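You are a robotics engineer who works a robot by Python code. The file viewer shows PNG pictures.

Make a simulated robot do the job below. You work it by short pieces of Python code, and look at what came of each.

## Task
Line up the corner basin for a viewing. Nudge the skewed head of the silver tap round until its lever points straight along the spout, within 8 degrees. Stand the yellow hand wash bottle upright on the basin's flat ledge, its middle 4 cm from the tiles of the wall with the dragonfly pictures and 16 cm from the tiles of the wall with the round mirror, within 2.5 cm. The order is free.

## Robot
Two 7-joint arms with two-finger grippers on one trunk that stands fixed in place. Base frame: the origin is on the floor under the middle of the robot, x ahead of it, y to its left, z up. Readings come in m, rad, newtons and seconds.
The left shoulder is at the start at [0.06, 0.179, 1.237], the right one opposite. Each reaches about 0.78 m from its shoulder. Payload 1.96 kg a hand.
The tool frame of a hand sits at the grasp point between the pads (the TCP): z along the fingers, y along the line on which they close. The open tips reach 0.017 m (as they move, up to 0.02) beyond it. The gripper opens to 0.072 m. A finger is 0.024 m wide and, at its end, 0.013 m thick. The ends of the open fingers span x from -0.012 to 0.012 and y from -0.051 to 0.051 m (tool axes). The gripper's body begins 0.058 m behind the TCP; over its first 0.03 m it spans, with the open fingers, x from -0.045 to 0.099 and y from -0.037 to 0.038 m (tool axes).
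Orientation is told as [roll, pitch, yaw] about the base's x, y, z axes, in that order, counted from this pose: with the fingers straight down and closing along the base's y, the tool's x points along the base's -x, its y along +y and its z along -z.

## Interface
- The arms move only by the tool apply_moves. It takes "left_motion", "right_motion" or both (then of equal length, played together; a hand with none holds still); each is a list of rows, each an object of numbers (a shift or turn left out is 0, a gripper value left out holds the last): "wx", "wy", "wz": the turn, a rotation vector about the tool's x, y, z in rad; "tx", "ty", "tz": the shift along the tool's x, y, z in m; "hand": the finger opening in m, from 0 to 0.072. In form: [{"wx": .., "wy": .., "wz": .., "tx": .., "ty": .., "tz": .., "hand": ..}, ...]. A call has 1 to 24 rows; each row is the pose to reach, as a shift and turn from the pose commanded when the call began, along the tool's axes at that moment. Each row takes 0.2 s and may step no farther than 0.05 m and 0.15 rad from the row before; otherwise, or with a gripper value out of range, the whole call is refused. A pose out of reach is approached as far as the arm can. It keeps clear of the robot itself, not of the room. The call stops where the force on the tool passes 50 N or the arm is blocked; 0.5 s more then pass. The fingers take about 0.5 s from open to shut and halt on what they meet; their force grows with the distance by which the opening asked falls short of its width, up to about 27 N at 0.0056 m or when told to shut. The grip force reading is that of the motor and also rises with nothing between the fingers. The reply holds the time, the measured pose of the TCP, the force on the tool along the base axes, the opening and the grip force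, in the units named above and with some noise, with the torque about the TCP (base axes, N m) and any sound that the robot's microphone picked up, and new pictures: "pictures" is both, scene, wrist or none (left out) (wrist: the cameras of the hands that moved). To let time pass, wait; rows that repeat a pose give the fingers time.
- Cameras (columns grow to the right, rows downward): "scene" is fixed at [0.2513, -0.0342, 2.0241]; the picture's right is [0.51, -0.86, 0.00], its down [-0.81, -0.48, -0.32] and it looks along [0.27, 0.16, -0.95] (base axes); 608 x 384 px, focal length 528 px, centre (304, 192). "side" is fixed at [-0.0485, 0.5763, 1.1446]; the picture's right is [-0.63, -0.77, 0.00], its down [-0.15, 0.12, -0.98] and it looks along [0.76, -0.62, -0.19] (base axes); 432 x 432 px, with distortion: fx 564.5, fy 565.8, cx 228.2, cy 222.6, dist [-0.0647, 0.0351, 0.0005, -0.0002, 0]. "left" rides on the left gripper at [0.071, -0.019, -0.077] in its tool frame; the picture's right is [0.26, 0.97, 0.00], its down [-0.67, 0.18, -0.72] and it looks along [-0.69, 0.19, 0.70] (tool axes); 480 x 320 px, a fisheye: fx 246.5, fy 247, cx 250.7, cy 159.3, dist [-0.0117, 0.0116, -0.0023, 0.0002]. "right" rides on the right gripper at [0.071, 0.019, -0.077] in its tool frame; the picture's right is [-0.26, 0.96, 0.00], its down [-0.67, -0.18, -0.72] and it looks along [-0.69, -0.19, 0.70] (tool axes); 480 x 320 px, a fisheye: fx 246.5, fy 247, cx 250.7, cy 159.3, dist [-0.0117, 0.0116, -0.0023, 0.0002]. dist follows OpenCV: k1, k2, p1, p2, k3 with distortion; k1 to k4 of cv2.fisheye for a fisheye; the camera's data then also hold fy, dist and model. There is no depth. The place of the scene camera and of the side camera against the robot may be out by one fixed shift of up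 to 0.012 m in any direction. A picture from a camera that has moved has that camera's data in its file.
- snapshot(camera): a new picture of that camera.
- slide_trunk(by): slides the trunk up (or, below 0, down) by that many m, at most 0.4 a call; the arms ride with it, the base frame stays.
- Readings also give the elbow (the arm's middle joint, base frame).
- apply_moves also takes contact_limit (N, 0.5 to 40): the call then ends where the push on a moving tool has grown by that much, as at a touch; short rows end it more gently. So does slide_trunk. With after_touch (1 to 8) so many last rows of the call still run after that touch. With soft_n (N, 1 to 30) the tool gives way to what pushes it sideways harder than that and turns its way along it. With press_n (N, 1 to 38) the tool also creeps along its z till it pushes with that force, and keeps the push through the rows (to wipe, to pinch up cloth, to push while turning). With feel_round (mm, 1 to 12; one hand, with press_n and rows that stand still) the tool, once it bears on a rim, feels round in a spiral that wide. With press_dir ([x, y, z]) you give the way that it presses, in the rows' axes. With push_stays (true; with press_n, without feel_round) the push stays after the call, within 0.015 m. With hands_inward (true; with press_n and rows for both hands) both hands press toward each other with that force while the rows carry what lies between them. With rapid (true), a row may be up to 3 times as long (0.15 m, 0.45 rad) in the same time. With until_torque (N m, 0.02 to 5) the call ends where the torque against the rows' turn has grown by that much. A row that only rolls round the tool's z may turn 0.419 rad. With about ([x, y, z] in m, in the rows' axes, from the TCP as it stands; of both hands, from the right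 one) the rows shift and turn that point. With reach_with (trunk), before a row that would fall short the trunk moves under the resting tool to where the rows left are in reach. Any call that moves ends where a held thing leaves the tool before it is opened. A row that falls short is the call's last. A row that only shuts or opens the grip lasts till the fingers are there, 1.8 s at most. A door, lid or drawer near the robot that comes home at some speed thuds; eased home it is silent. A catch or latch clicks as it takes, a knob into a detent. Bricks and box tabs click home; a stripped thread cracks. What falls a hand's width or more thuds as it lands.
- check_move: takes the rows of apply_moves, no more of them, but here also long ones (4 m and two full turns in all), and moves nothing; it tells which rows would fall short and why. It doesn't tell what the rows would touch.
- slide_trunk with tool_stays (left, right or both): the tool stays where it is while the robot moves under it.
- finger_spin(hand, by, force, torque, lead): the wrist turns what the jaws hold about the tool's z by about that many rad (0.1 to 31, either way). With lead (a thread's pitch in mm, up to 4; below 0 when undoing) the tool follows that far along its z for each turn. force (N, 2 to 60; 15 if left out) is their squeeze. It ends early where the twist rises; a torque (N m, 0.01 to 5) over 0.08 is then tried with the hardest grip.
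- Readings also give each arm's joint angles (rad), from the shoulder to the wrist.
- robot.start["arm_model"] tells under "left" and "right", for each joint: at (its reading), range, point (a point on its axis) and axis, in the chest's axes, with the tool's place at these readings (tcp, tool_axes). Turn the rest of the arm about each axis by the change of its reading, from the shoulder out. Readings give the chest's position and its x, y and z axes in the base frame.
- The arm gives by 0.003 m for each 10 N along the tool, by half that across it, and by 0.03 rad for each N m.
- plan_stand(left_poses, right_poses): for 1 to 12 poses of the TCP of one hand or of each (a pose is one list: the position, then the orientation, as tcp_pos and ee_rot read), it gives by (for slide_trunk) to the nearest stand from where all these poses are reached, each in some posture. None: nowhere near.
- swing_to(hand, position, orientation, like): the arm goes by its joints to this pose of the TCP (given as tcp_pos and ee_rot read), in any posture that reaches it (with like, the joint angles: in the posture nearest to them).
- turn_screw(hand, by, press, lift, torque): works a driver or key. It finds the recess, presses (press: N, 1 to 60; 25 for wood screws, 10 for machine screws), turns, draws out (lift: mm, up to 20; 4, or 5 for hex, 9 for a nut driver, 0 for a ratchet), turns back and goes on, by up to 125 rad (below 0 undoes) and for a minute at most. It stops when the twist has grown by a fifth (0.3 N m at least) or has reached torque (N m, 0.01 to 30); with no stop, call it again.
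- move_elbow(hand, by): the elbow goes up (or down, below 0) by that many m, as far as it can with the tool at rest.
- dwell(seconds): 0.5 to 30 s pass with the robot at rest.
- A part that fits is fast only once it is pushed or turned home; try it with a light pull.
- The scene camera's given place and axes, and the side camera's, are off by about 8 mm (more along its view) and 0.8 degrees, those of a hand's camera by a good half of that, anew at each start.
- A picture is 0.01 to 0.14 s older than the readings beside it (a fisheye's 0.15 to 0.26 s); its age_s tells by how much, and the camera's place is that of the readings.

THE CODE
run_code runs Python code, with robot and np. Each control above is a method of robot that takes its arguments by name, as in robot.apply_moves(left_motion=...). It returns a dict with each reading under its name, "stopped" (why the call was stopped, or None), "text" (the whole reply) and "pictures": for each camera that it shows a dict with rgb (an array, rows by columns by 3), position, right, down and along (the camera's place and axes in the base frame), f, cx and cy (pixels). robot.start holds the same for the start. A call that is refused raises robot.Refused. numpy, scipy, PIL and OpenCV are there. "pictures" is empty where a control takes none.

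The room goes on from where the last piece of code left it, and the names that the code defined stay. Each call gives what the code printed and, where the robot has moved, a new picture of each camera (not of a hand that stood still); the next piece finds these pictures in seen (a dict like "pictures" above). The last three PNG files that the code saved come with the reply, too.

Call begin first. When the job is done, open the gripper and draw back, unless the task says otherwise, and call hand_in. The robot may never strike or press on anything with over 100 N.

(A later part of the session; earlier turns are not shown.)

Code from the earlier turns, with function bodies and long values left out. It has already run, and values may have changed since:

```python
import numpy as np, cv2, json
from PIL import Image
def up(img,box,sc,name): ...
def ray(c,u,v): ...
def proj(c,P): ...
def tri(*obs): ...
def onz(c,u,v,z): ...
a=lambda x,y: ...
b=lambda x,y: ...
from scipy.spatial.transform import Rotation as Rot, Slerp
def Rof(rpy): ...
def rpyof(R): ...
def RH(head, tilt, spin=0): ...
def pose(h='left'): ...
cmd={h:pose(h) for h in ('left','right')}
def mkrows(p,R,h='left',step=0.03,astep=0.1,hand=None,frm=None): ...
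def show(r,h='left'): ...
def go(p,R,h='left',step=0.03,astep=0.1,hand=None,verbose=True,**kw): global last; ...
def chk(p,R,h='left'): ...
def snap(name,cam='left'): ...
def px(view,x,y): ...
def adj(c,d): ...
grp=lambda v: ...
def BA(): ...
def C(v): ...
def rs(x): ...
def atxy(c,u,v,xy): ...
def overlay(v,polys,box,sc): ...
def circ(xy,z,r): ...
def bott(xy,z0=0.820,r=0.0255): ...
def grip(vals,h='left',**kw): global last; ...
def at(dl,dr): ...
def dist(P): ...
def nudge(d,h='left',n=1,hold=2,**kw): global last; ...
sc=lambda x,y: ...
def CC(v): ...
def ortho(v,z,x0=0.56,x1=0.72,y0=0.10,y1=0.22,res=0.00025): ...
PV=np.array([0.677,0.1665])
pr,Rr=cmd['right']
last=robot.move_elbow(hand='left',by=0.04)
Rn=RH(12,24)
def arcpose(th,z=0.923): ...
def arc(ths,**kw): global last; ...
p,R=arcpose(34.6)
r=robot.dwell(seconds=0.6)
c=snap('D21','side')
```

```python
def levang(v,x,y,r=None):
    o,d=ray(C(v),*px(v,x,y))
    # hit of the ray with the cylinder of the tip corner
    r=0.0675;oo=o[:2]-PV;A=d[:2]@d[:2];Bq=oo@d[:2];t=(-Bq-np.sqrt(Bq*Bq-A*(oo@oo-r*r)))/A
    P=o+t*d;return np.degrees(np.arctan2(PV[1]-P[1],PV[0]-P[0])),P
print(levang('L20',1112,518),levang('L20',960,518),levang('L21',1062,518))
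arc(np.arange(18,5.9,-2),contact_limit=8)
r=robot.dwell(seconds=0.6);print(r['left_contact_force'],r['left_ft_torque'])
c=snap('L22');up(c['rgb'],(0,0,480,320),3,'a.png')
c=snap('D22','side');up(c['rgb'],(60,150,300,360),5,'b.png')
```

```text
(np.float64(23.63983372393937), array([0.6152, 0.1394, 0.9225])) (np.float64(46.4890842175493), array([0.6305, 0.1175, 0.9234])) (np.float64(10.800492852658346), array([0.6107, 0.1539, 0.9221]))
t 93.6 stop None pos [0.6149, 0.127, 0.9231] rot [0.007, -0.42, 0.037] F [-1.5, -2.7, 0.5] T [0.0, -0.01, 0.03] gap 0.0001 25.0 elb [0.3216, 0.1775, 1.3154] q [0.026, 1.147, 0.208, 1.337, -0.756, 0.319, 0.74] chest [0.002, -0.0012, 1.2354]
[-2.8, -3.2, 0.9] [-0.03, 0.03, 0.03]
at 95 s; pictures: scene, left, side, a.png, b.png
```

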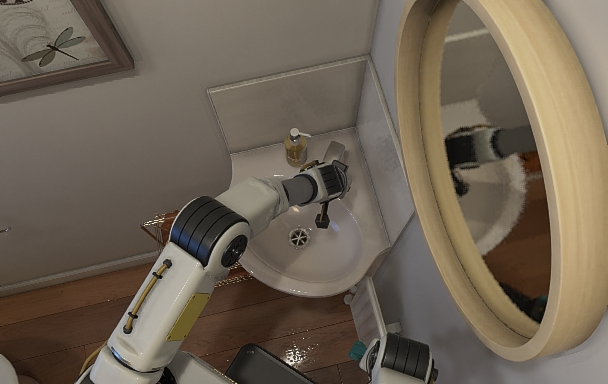

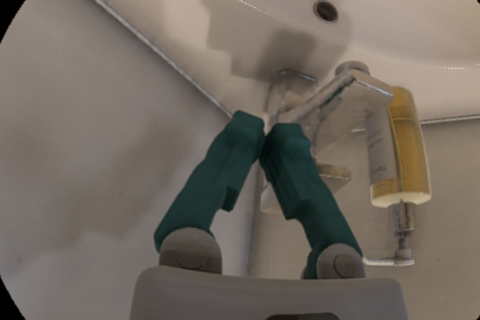

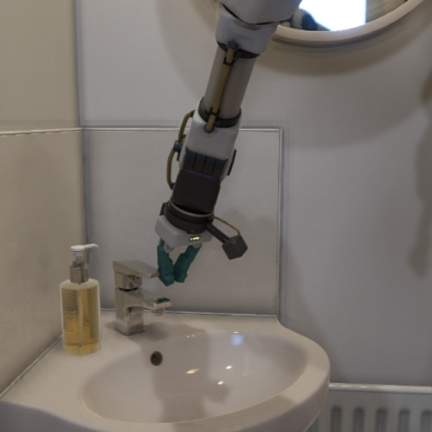

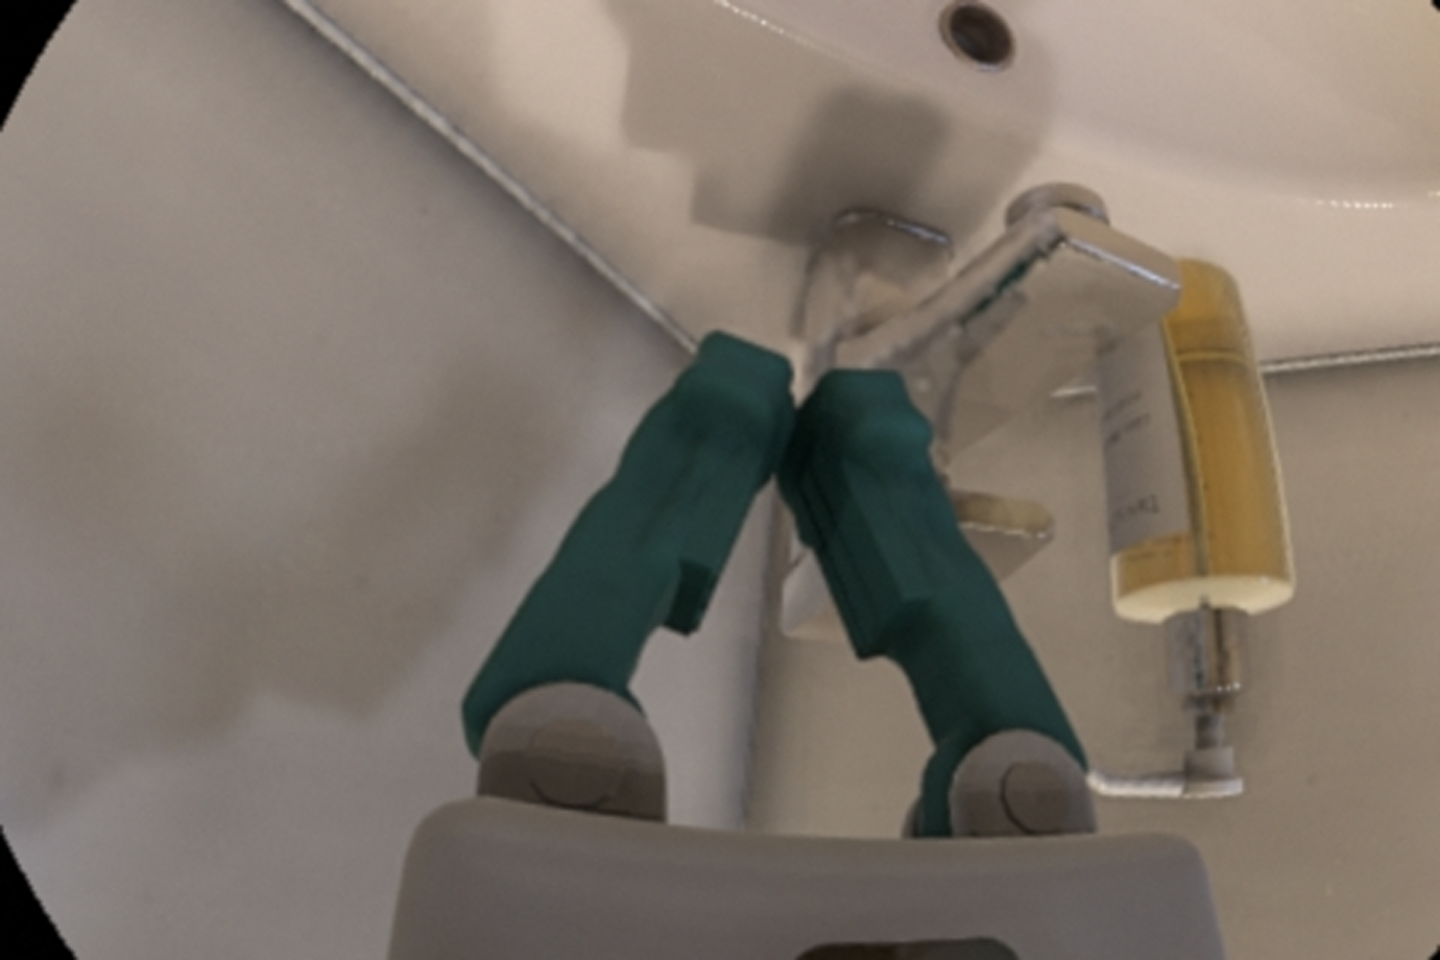

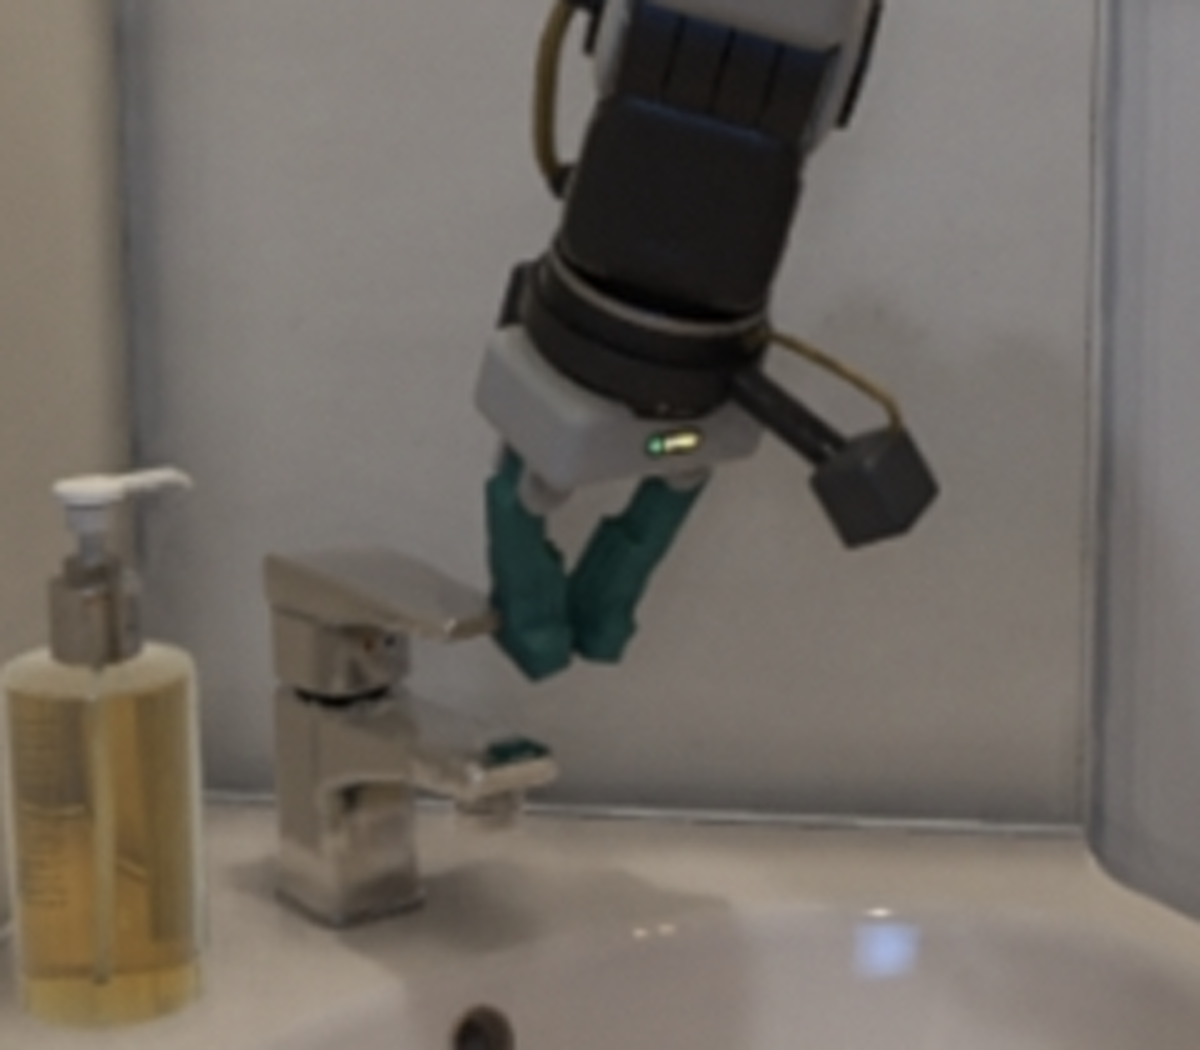

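```python
ang=levang('L22',1054,528)[0]+11.4;print('lever now',ang)
end=6-ang;print('end',end)
assert 3<ang<13
# back off a hair so the pad does not drag, then finish
arc([9,9])
arc(list(np.linspace(6,end,5))+[end],contact_limit=8)
r=robot.dwell(seconds=0.6);print(r['left_contact_force'],r['left_ft_torque'])
c=snap('L23');up(c['rgb'],(0,0,480,320),3,'a.png')
c=snap('D23','side');up(c['rgb'],(60,150,300,360),5,'b.png')
```

```text
lever now 8.726399721248372
end -2.726399721248372
t 95.9 stop None pos [0.6176, 0.1245, 0.9226] rot [0.0, -0.423, 0.058] F [0.9, -0.2, 0.3] T [0.03, 0.0, -0.02] gap 0.0001 24.7 elb [0.3174, 0.1757, 1.3151] q [0.016, 1.15, 0.201, 1.328, -0.749, 0.323, 0.761] chest [0.0024, -0.0008, 1.2353]
t 97.4 stop None pos [0.6131, 0.1371, 0.9215] rot [0.001, -0.42, 0.005] F [0.5, -1.5, 3.2] T [0.02, -0.03, -0.02] gap 0.0001 25.6 elb [0.3205, 0.195, 1.3181] q [0.073, 1.136, 0.23, 1.367, -0.763, 0.297, 0.682] chest [0.0021, -0.0013, 1.2354]
[0.4, -2.6, 2.3] [0.04, 0.0, -0.02]
at 99 s; pictures: scene, left, side, a.png, b.png
```

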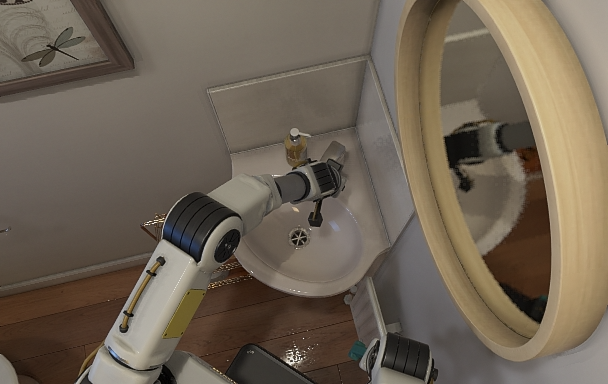

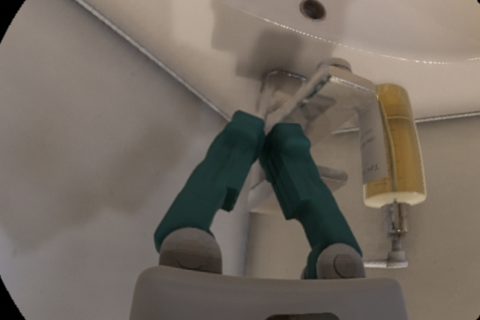

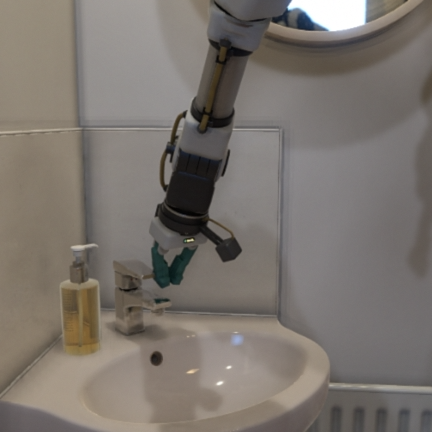

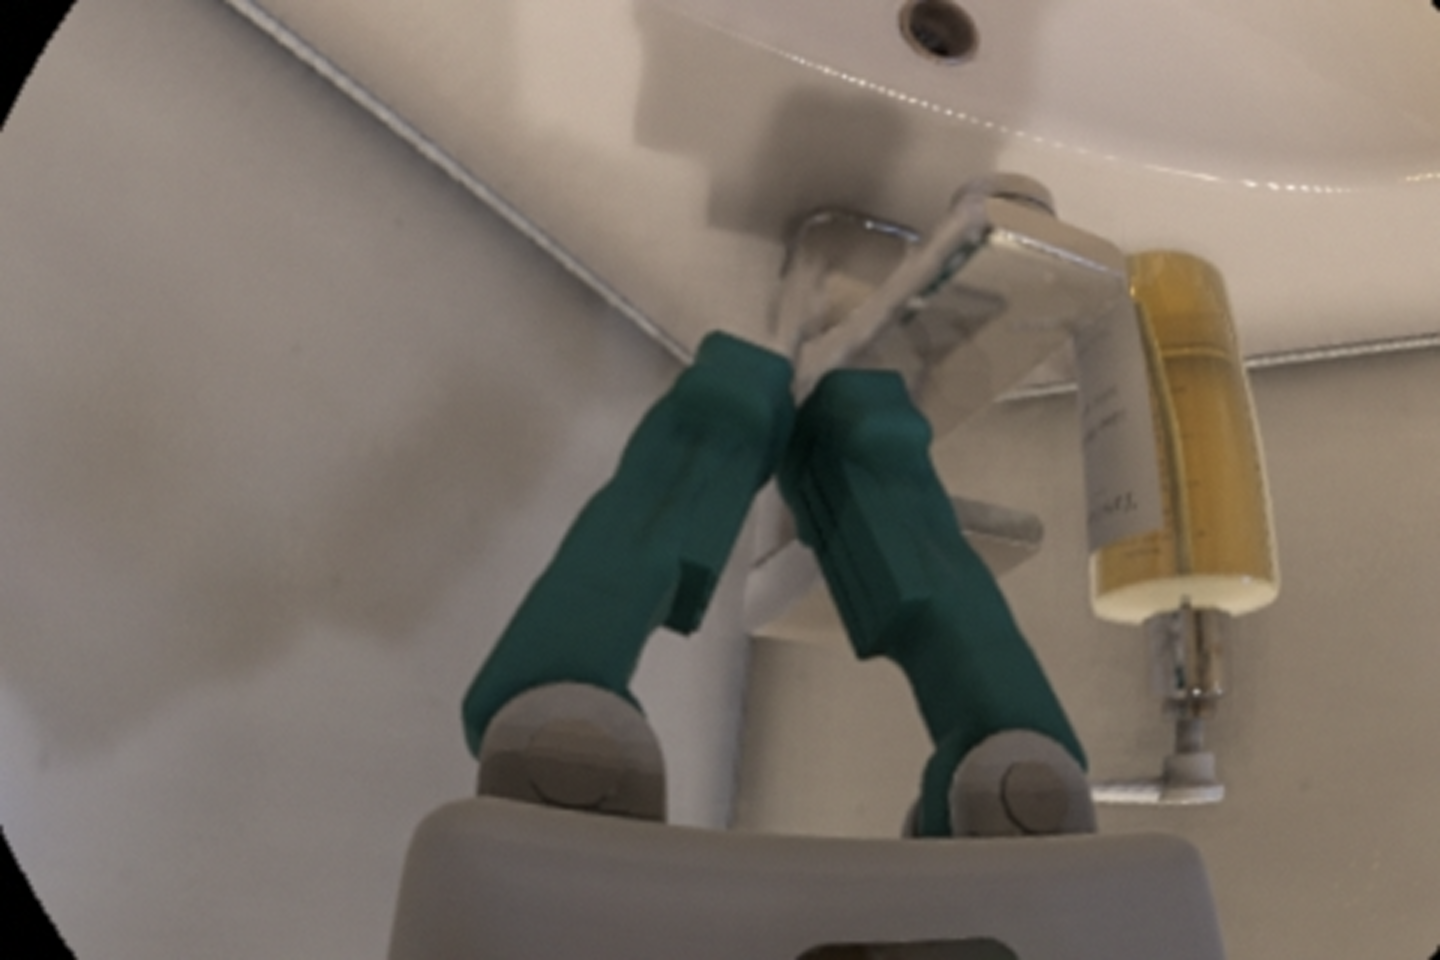

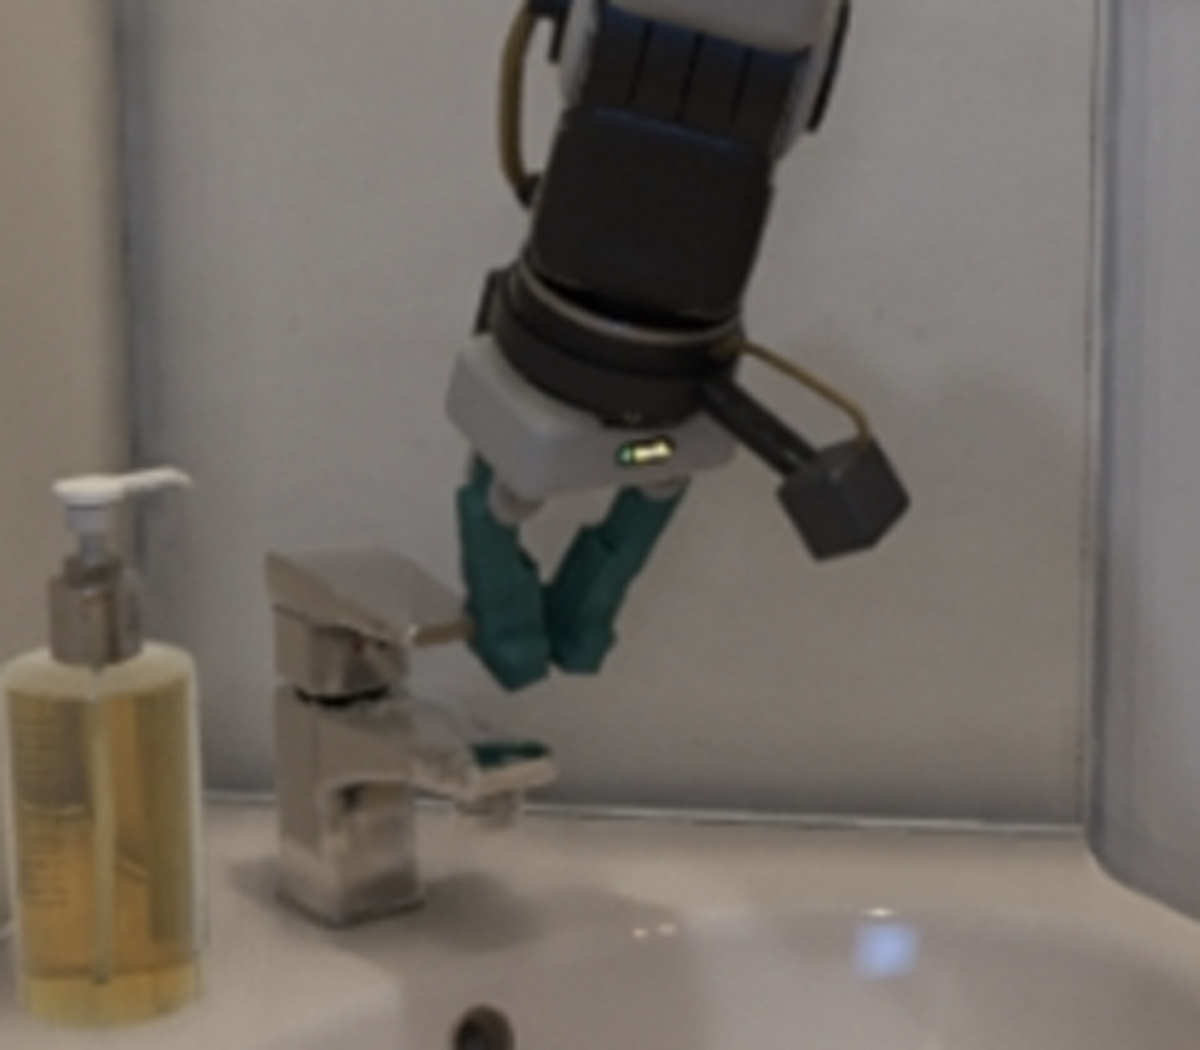

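```python
print('lever',levang('L23',1044,535)[0]+11.4)
p,R=cmd['left']
go(p+[-0.003,-0.018,0],R,step=0.005)
go([0.575,0.12,1.0],R,step=0.015)
go([0.565,0.185,1.03],RH(0,8),step=0.02,astep=0.06)
grip([0.072]*4)
c=snap('L24');up(c['rgb'],(0,0,480,320),3,'a.png')
go([0.46,0.24,1.10],RH(0,5),step=0.02,astep=0.06)
c=snap('S25','scene');c=snap('D25','side');up(c['rgb'],(30,210,230,380),6,'c.png');c=snap('L25')
Image.fromarray(np.hstack([ortho('L24',0.886),ortho('L24',0.925),ortho('S25',0.925)])).save('b.png')
```

```text
lever -1.2031055026464141
t 100.1 stop None pos [0.6104, 0.12, 0.923] rot [0.0, -0.421, 0.007] F [0.0, 0.4, 0.1] T [0.03, 0.02, 0.0] gap 0.0001 24.8 elb [0.3195, 0.1722, 1.3194] q [0.021, 1.129, 0.208, 1.374, -0.757, 0.295, 0.726] chest [0.0024, -0.0009, 1.2353]
t 101.9 stop None pos [0.5749, 0.119, 0.9989] rot [0.002, -0.421, 0.005] F [-0.3, 0.1, 0.3] T [0.02, -0.02, -0.02] gap 0.0001 25.1 elb [0.2818, 0.182, 1.3937] q [0.061, 0.822, 0.248, 1.669, -0.744, 0.316, 0.749] chest [0.0025, -0.0004, 1.2331]
t 103.3 stop None pos [0.5634, 0.1846, 1.0284] rot [0.001, -0.142, 0.002] F [-0.5, -0.1, 0.2] T [0.03, 0.01, -0.01] gap 0.0001 25.2 elb [0.2743, 0.2449, 1.3855] q [0.363, 0.866, 0.497, 1.494, -0.539, 0.77, 0.328] chest [0.0027, -0.0, 1.2331]
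t 104.9 stop None pos [0.5634, 0.1842, 1.0288] rot [0.001, -0.14, 0.002] F [-0.6, -1.0, 0.3] T [-0.02, 0.01, 0.01] gap 0.0722 0.0 elb [0.2763, 0.2443, 1.3836] q [0.361, 0.866, 0.497, 1.491, -0.538, 0.773, 0.326] chest [0.0025, -0.0001, 1.2331]
t 107.3 stop None pos [0.46, 0.2403, 1.0974] rot [0.005, -0.09, 0.0] F [0.6, -0.7, 0.3] T [0.0, 0.0, -0.04] gap 0.0722 0.1 elb [0.1834, 0.2579, 1.4634] q [0.71, 0.452, 0.642, 1.936, -0.374, 0.777, 0.131] chest [0.0007, 0.0002, 1.2324]
at 109 s; pictures: scene, left, side, a.png, c.png, b.png
```

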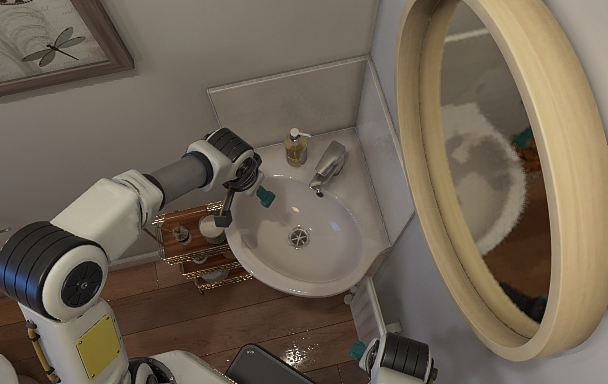

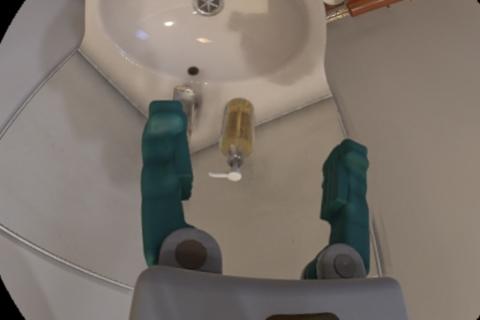

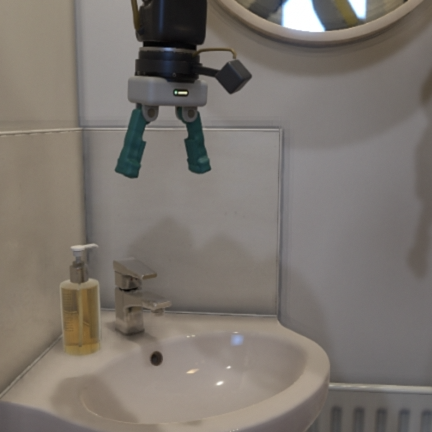

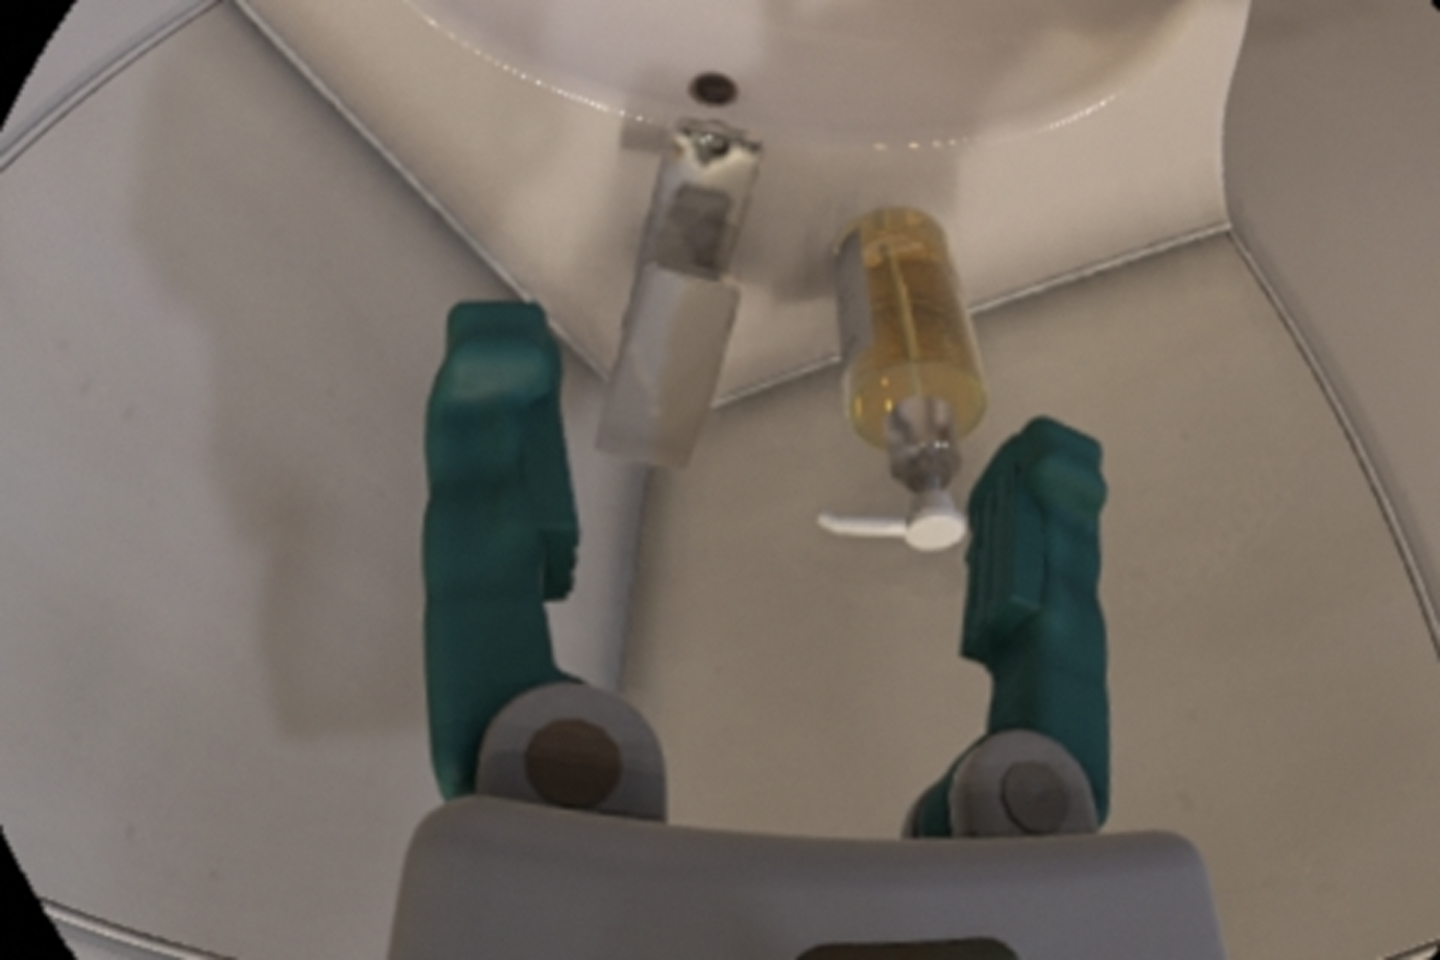

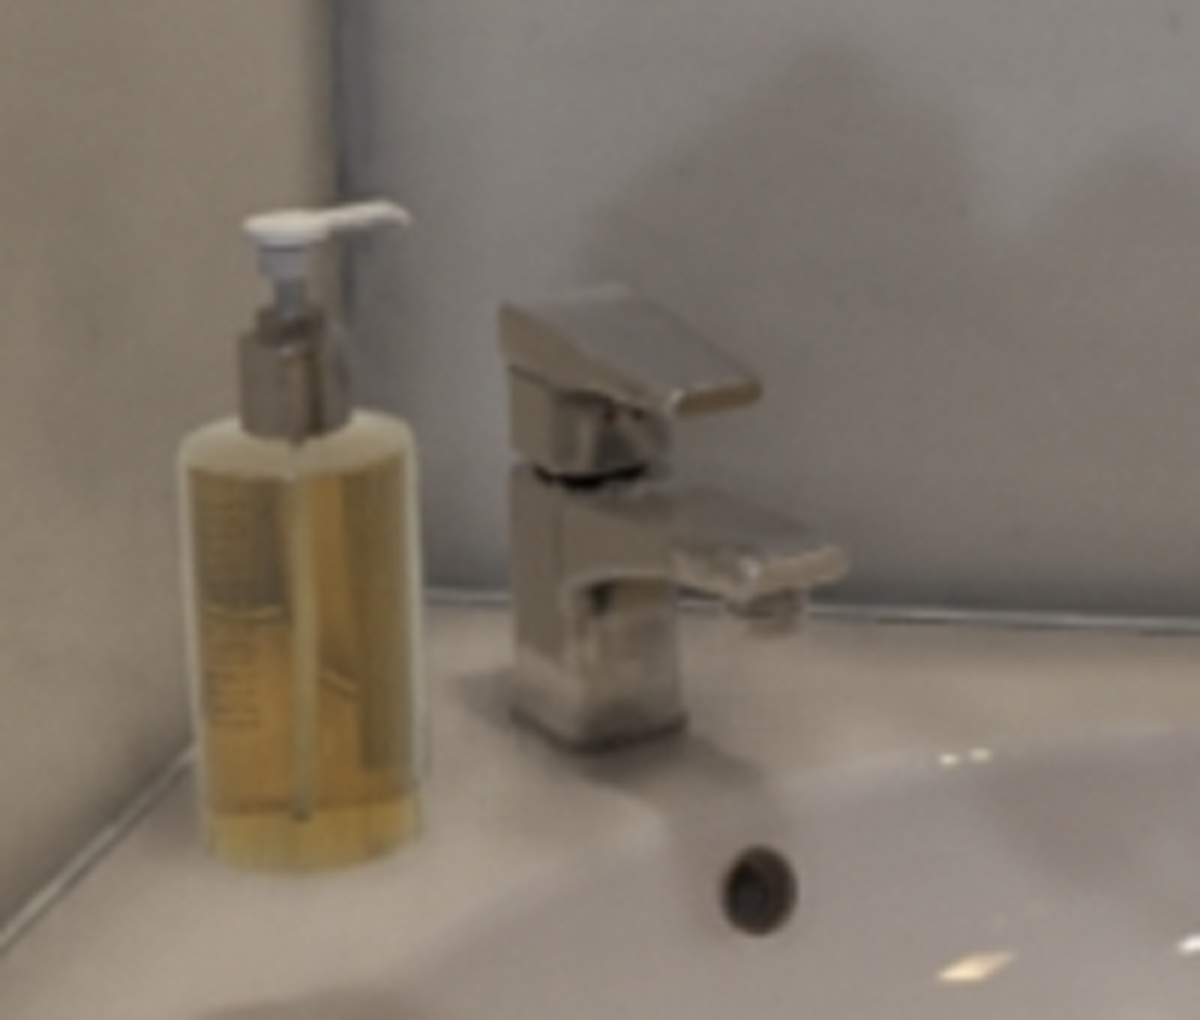

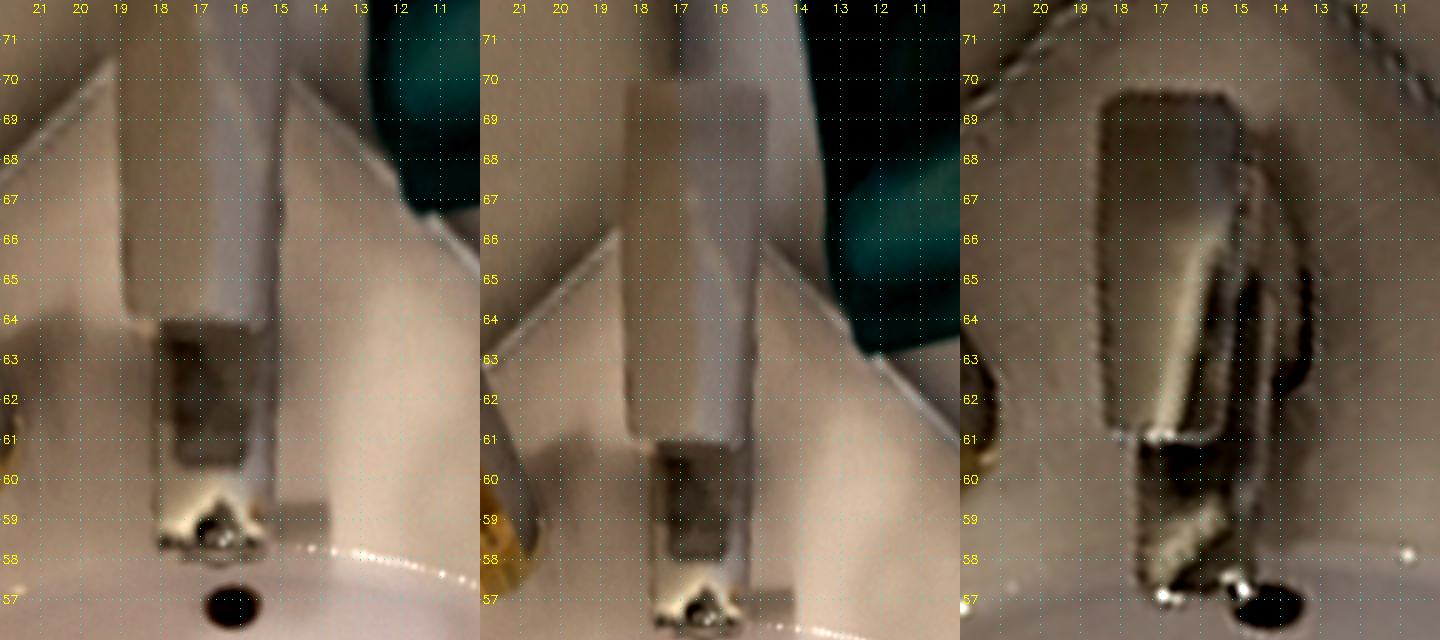

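```python
Pp,e=tri((C('L24'),*px('L24',935,529)),(C('L25'),234.3,176.3),(CC('D25'),30+(285+.5)/6-.5,210+(222+.5)/6-.5),(CC('S25'),294.1,131.4))
print('pump',Pp,e,dist(Pp))
tip=(onz(C('L24'),*px('L24',648,263),0.922)+onz(C('L24'),*px('L24',738,285),0.922))/2
bk=(onz(C('L24'),*px('L24',596,447),0.929)+onz(C('L24'),*px('L24',686,467),0.929))/2
print('lever deg',np.degrees(np.arctan2(*(bk-tip)[1::-1])),'tip height',levang('L23',1044,535)[1][2],'before',levang('L20',1112,518)[1][2])
```

```text
pump [0.6503 0.2579 0.9691] [0.0009, 0.0007, 0.0004, 0.0012] (np.float64(0.04710731669939141), np.float64(0.1632842619297944))
lever deg -1.9185468241812216 tip height 0.921971211310745 before 0.9225399479963212
at 109 s; pictures: none, as the robot has not moved
```

Request:
hand_in()

```text
Handed in.
```

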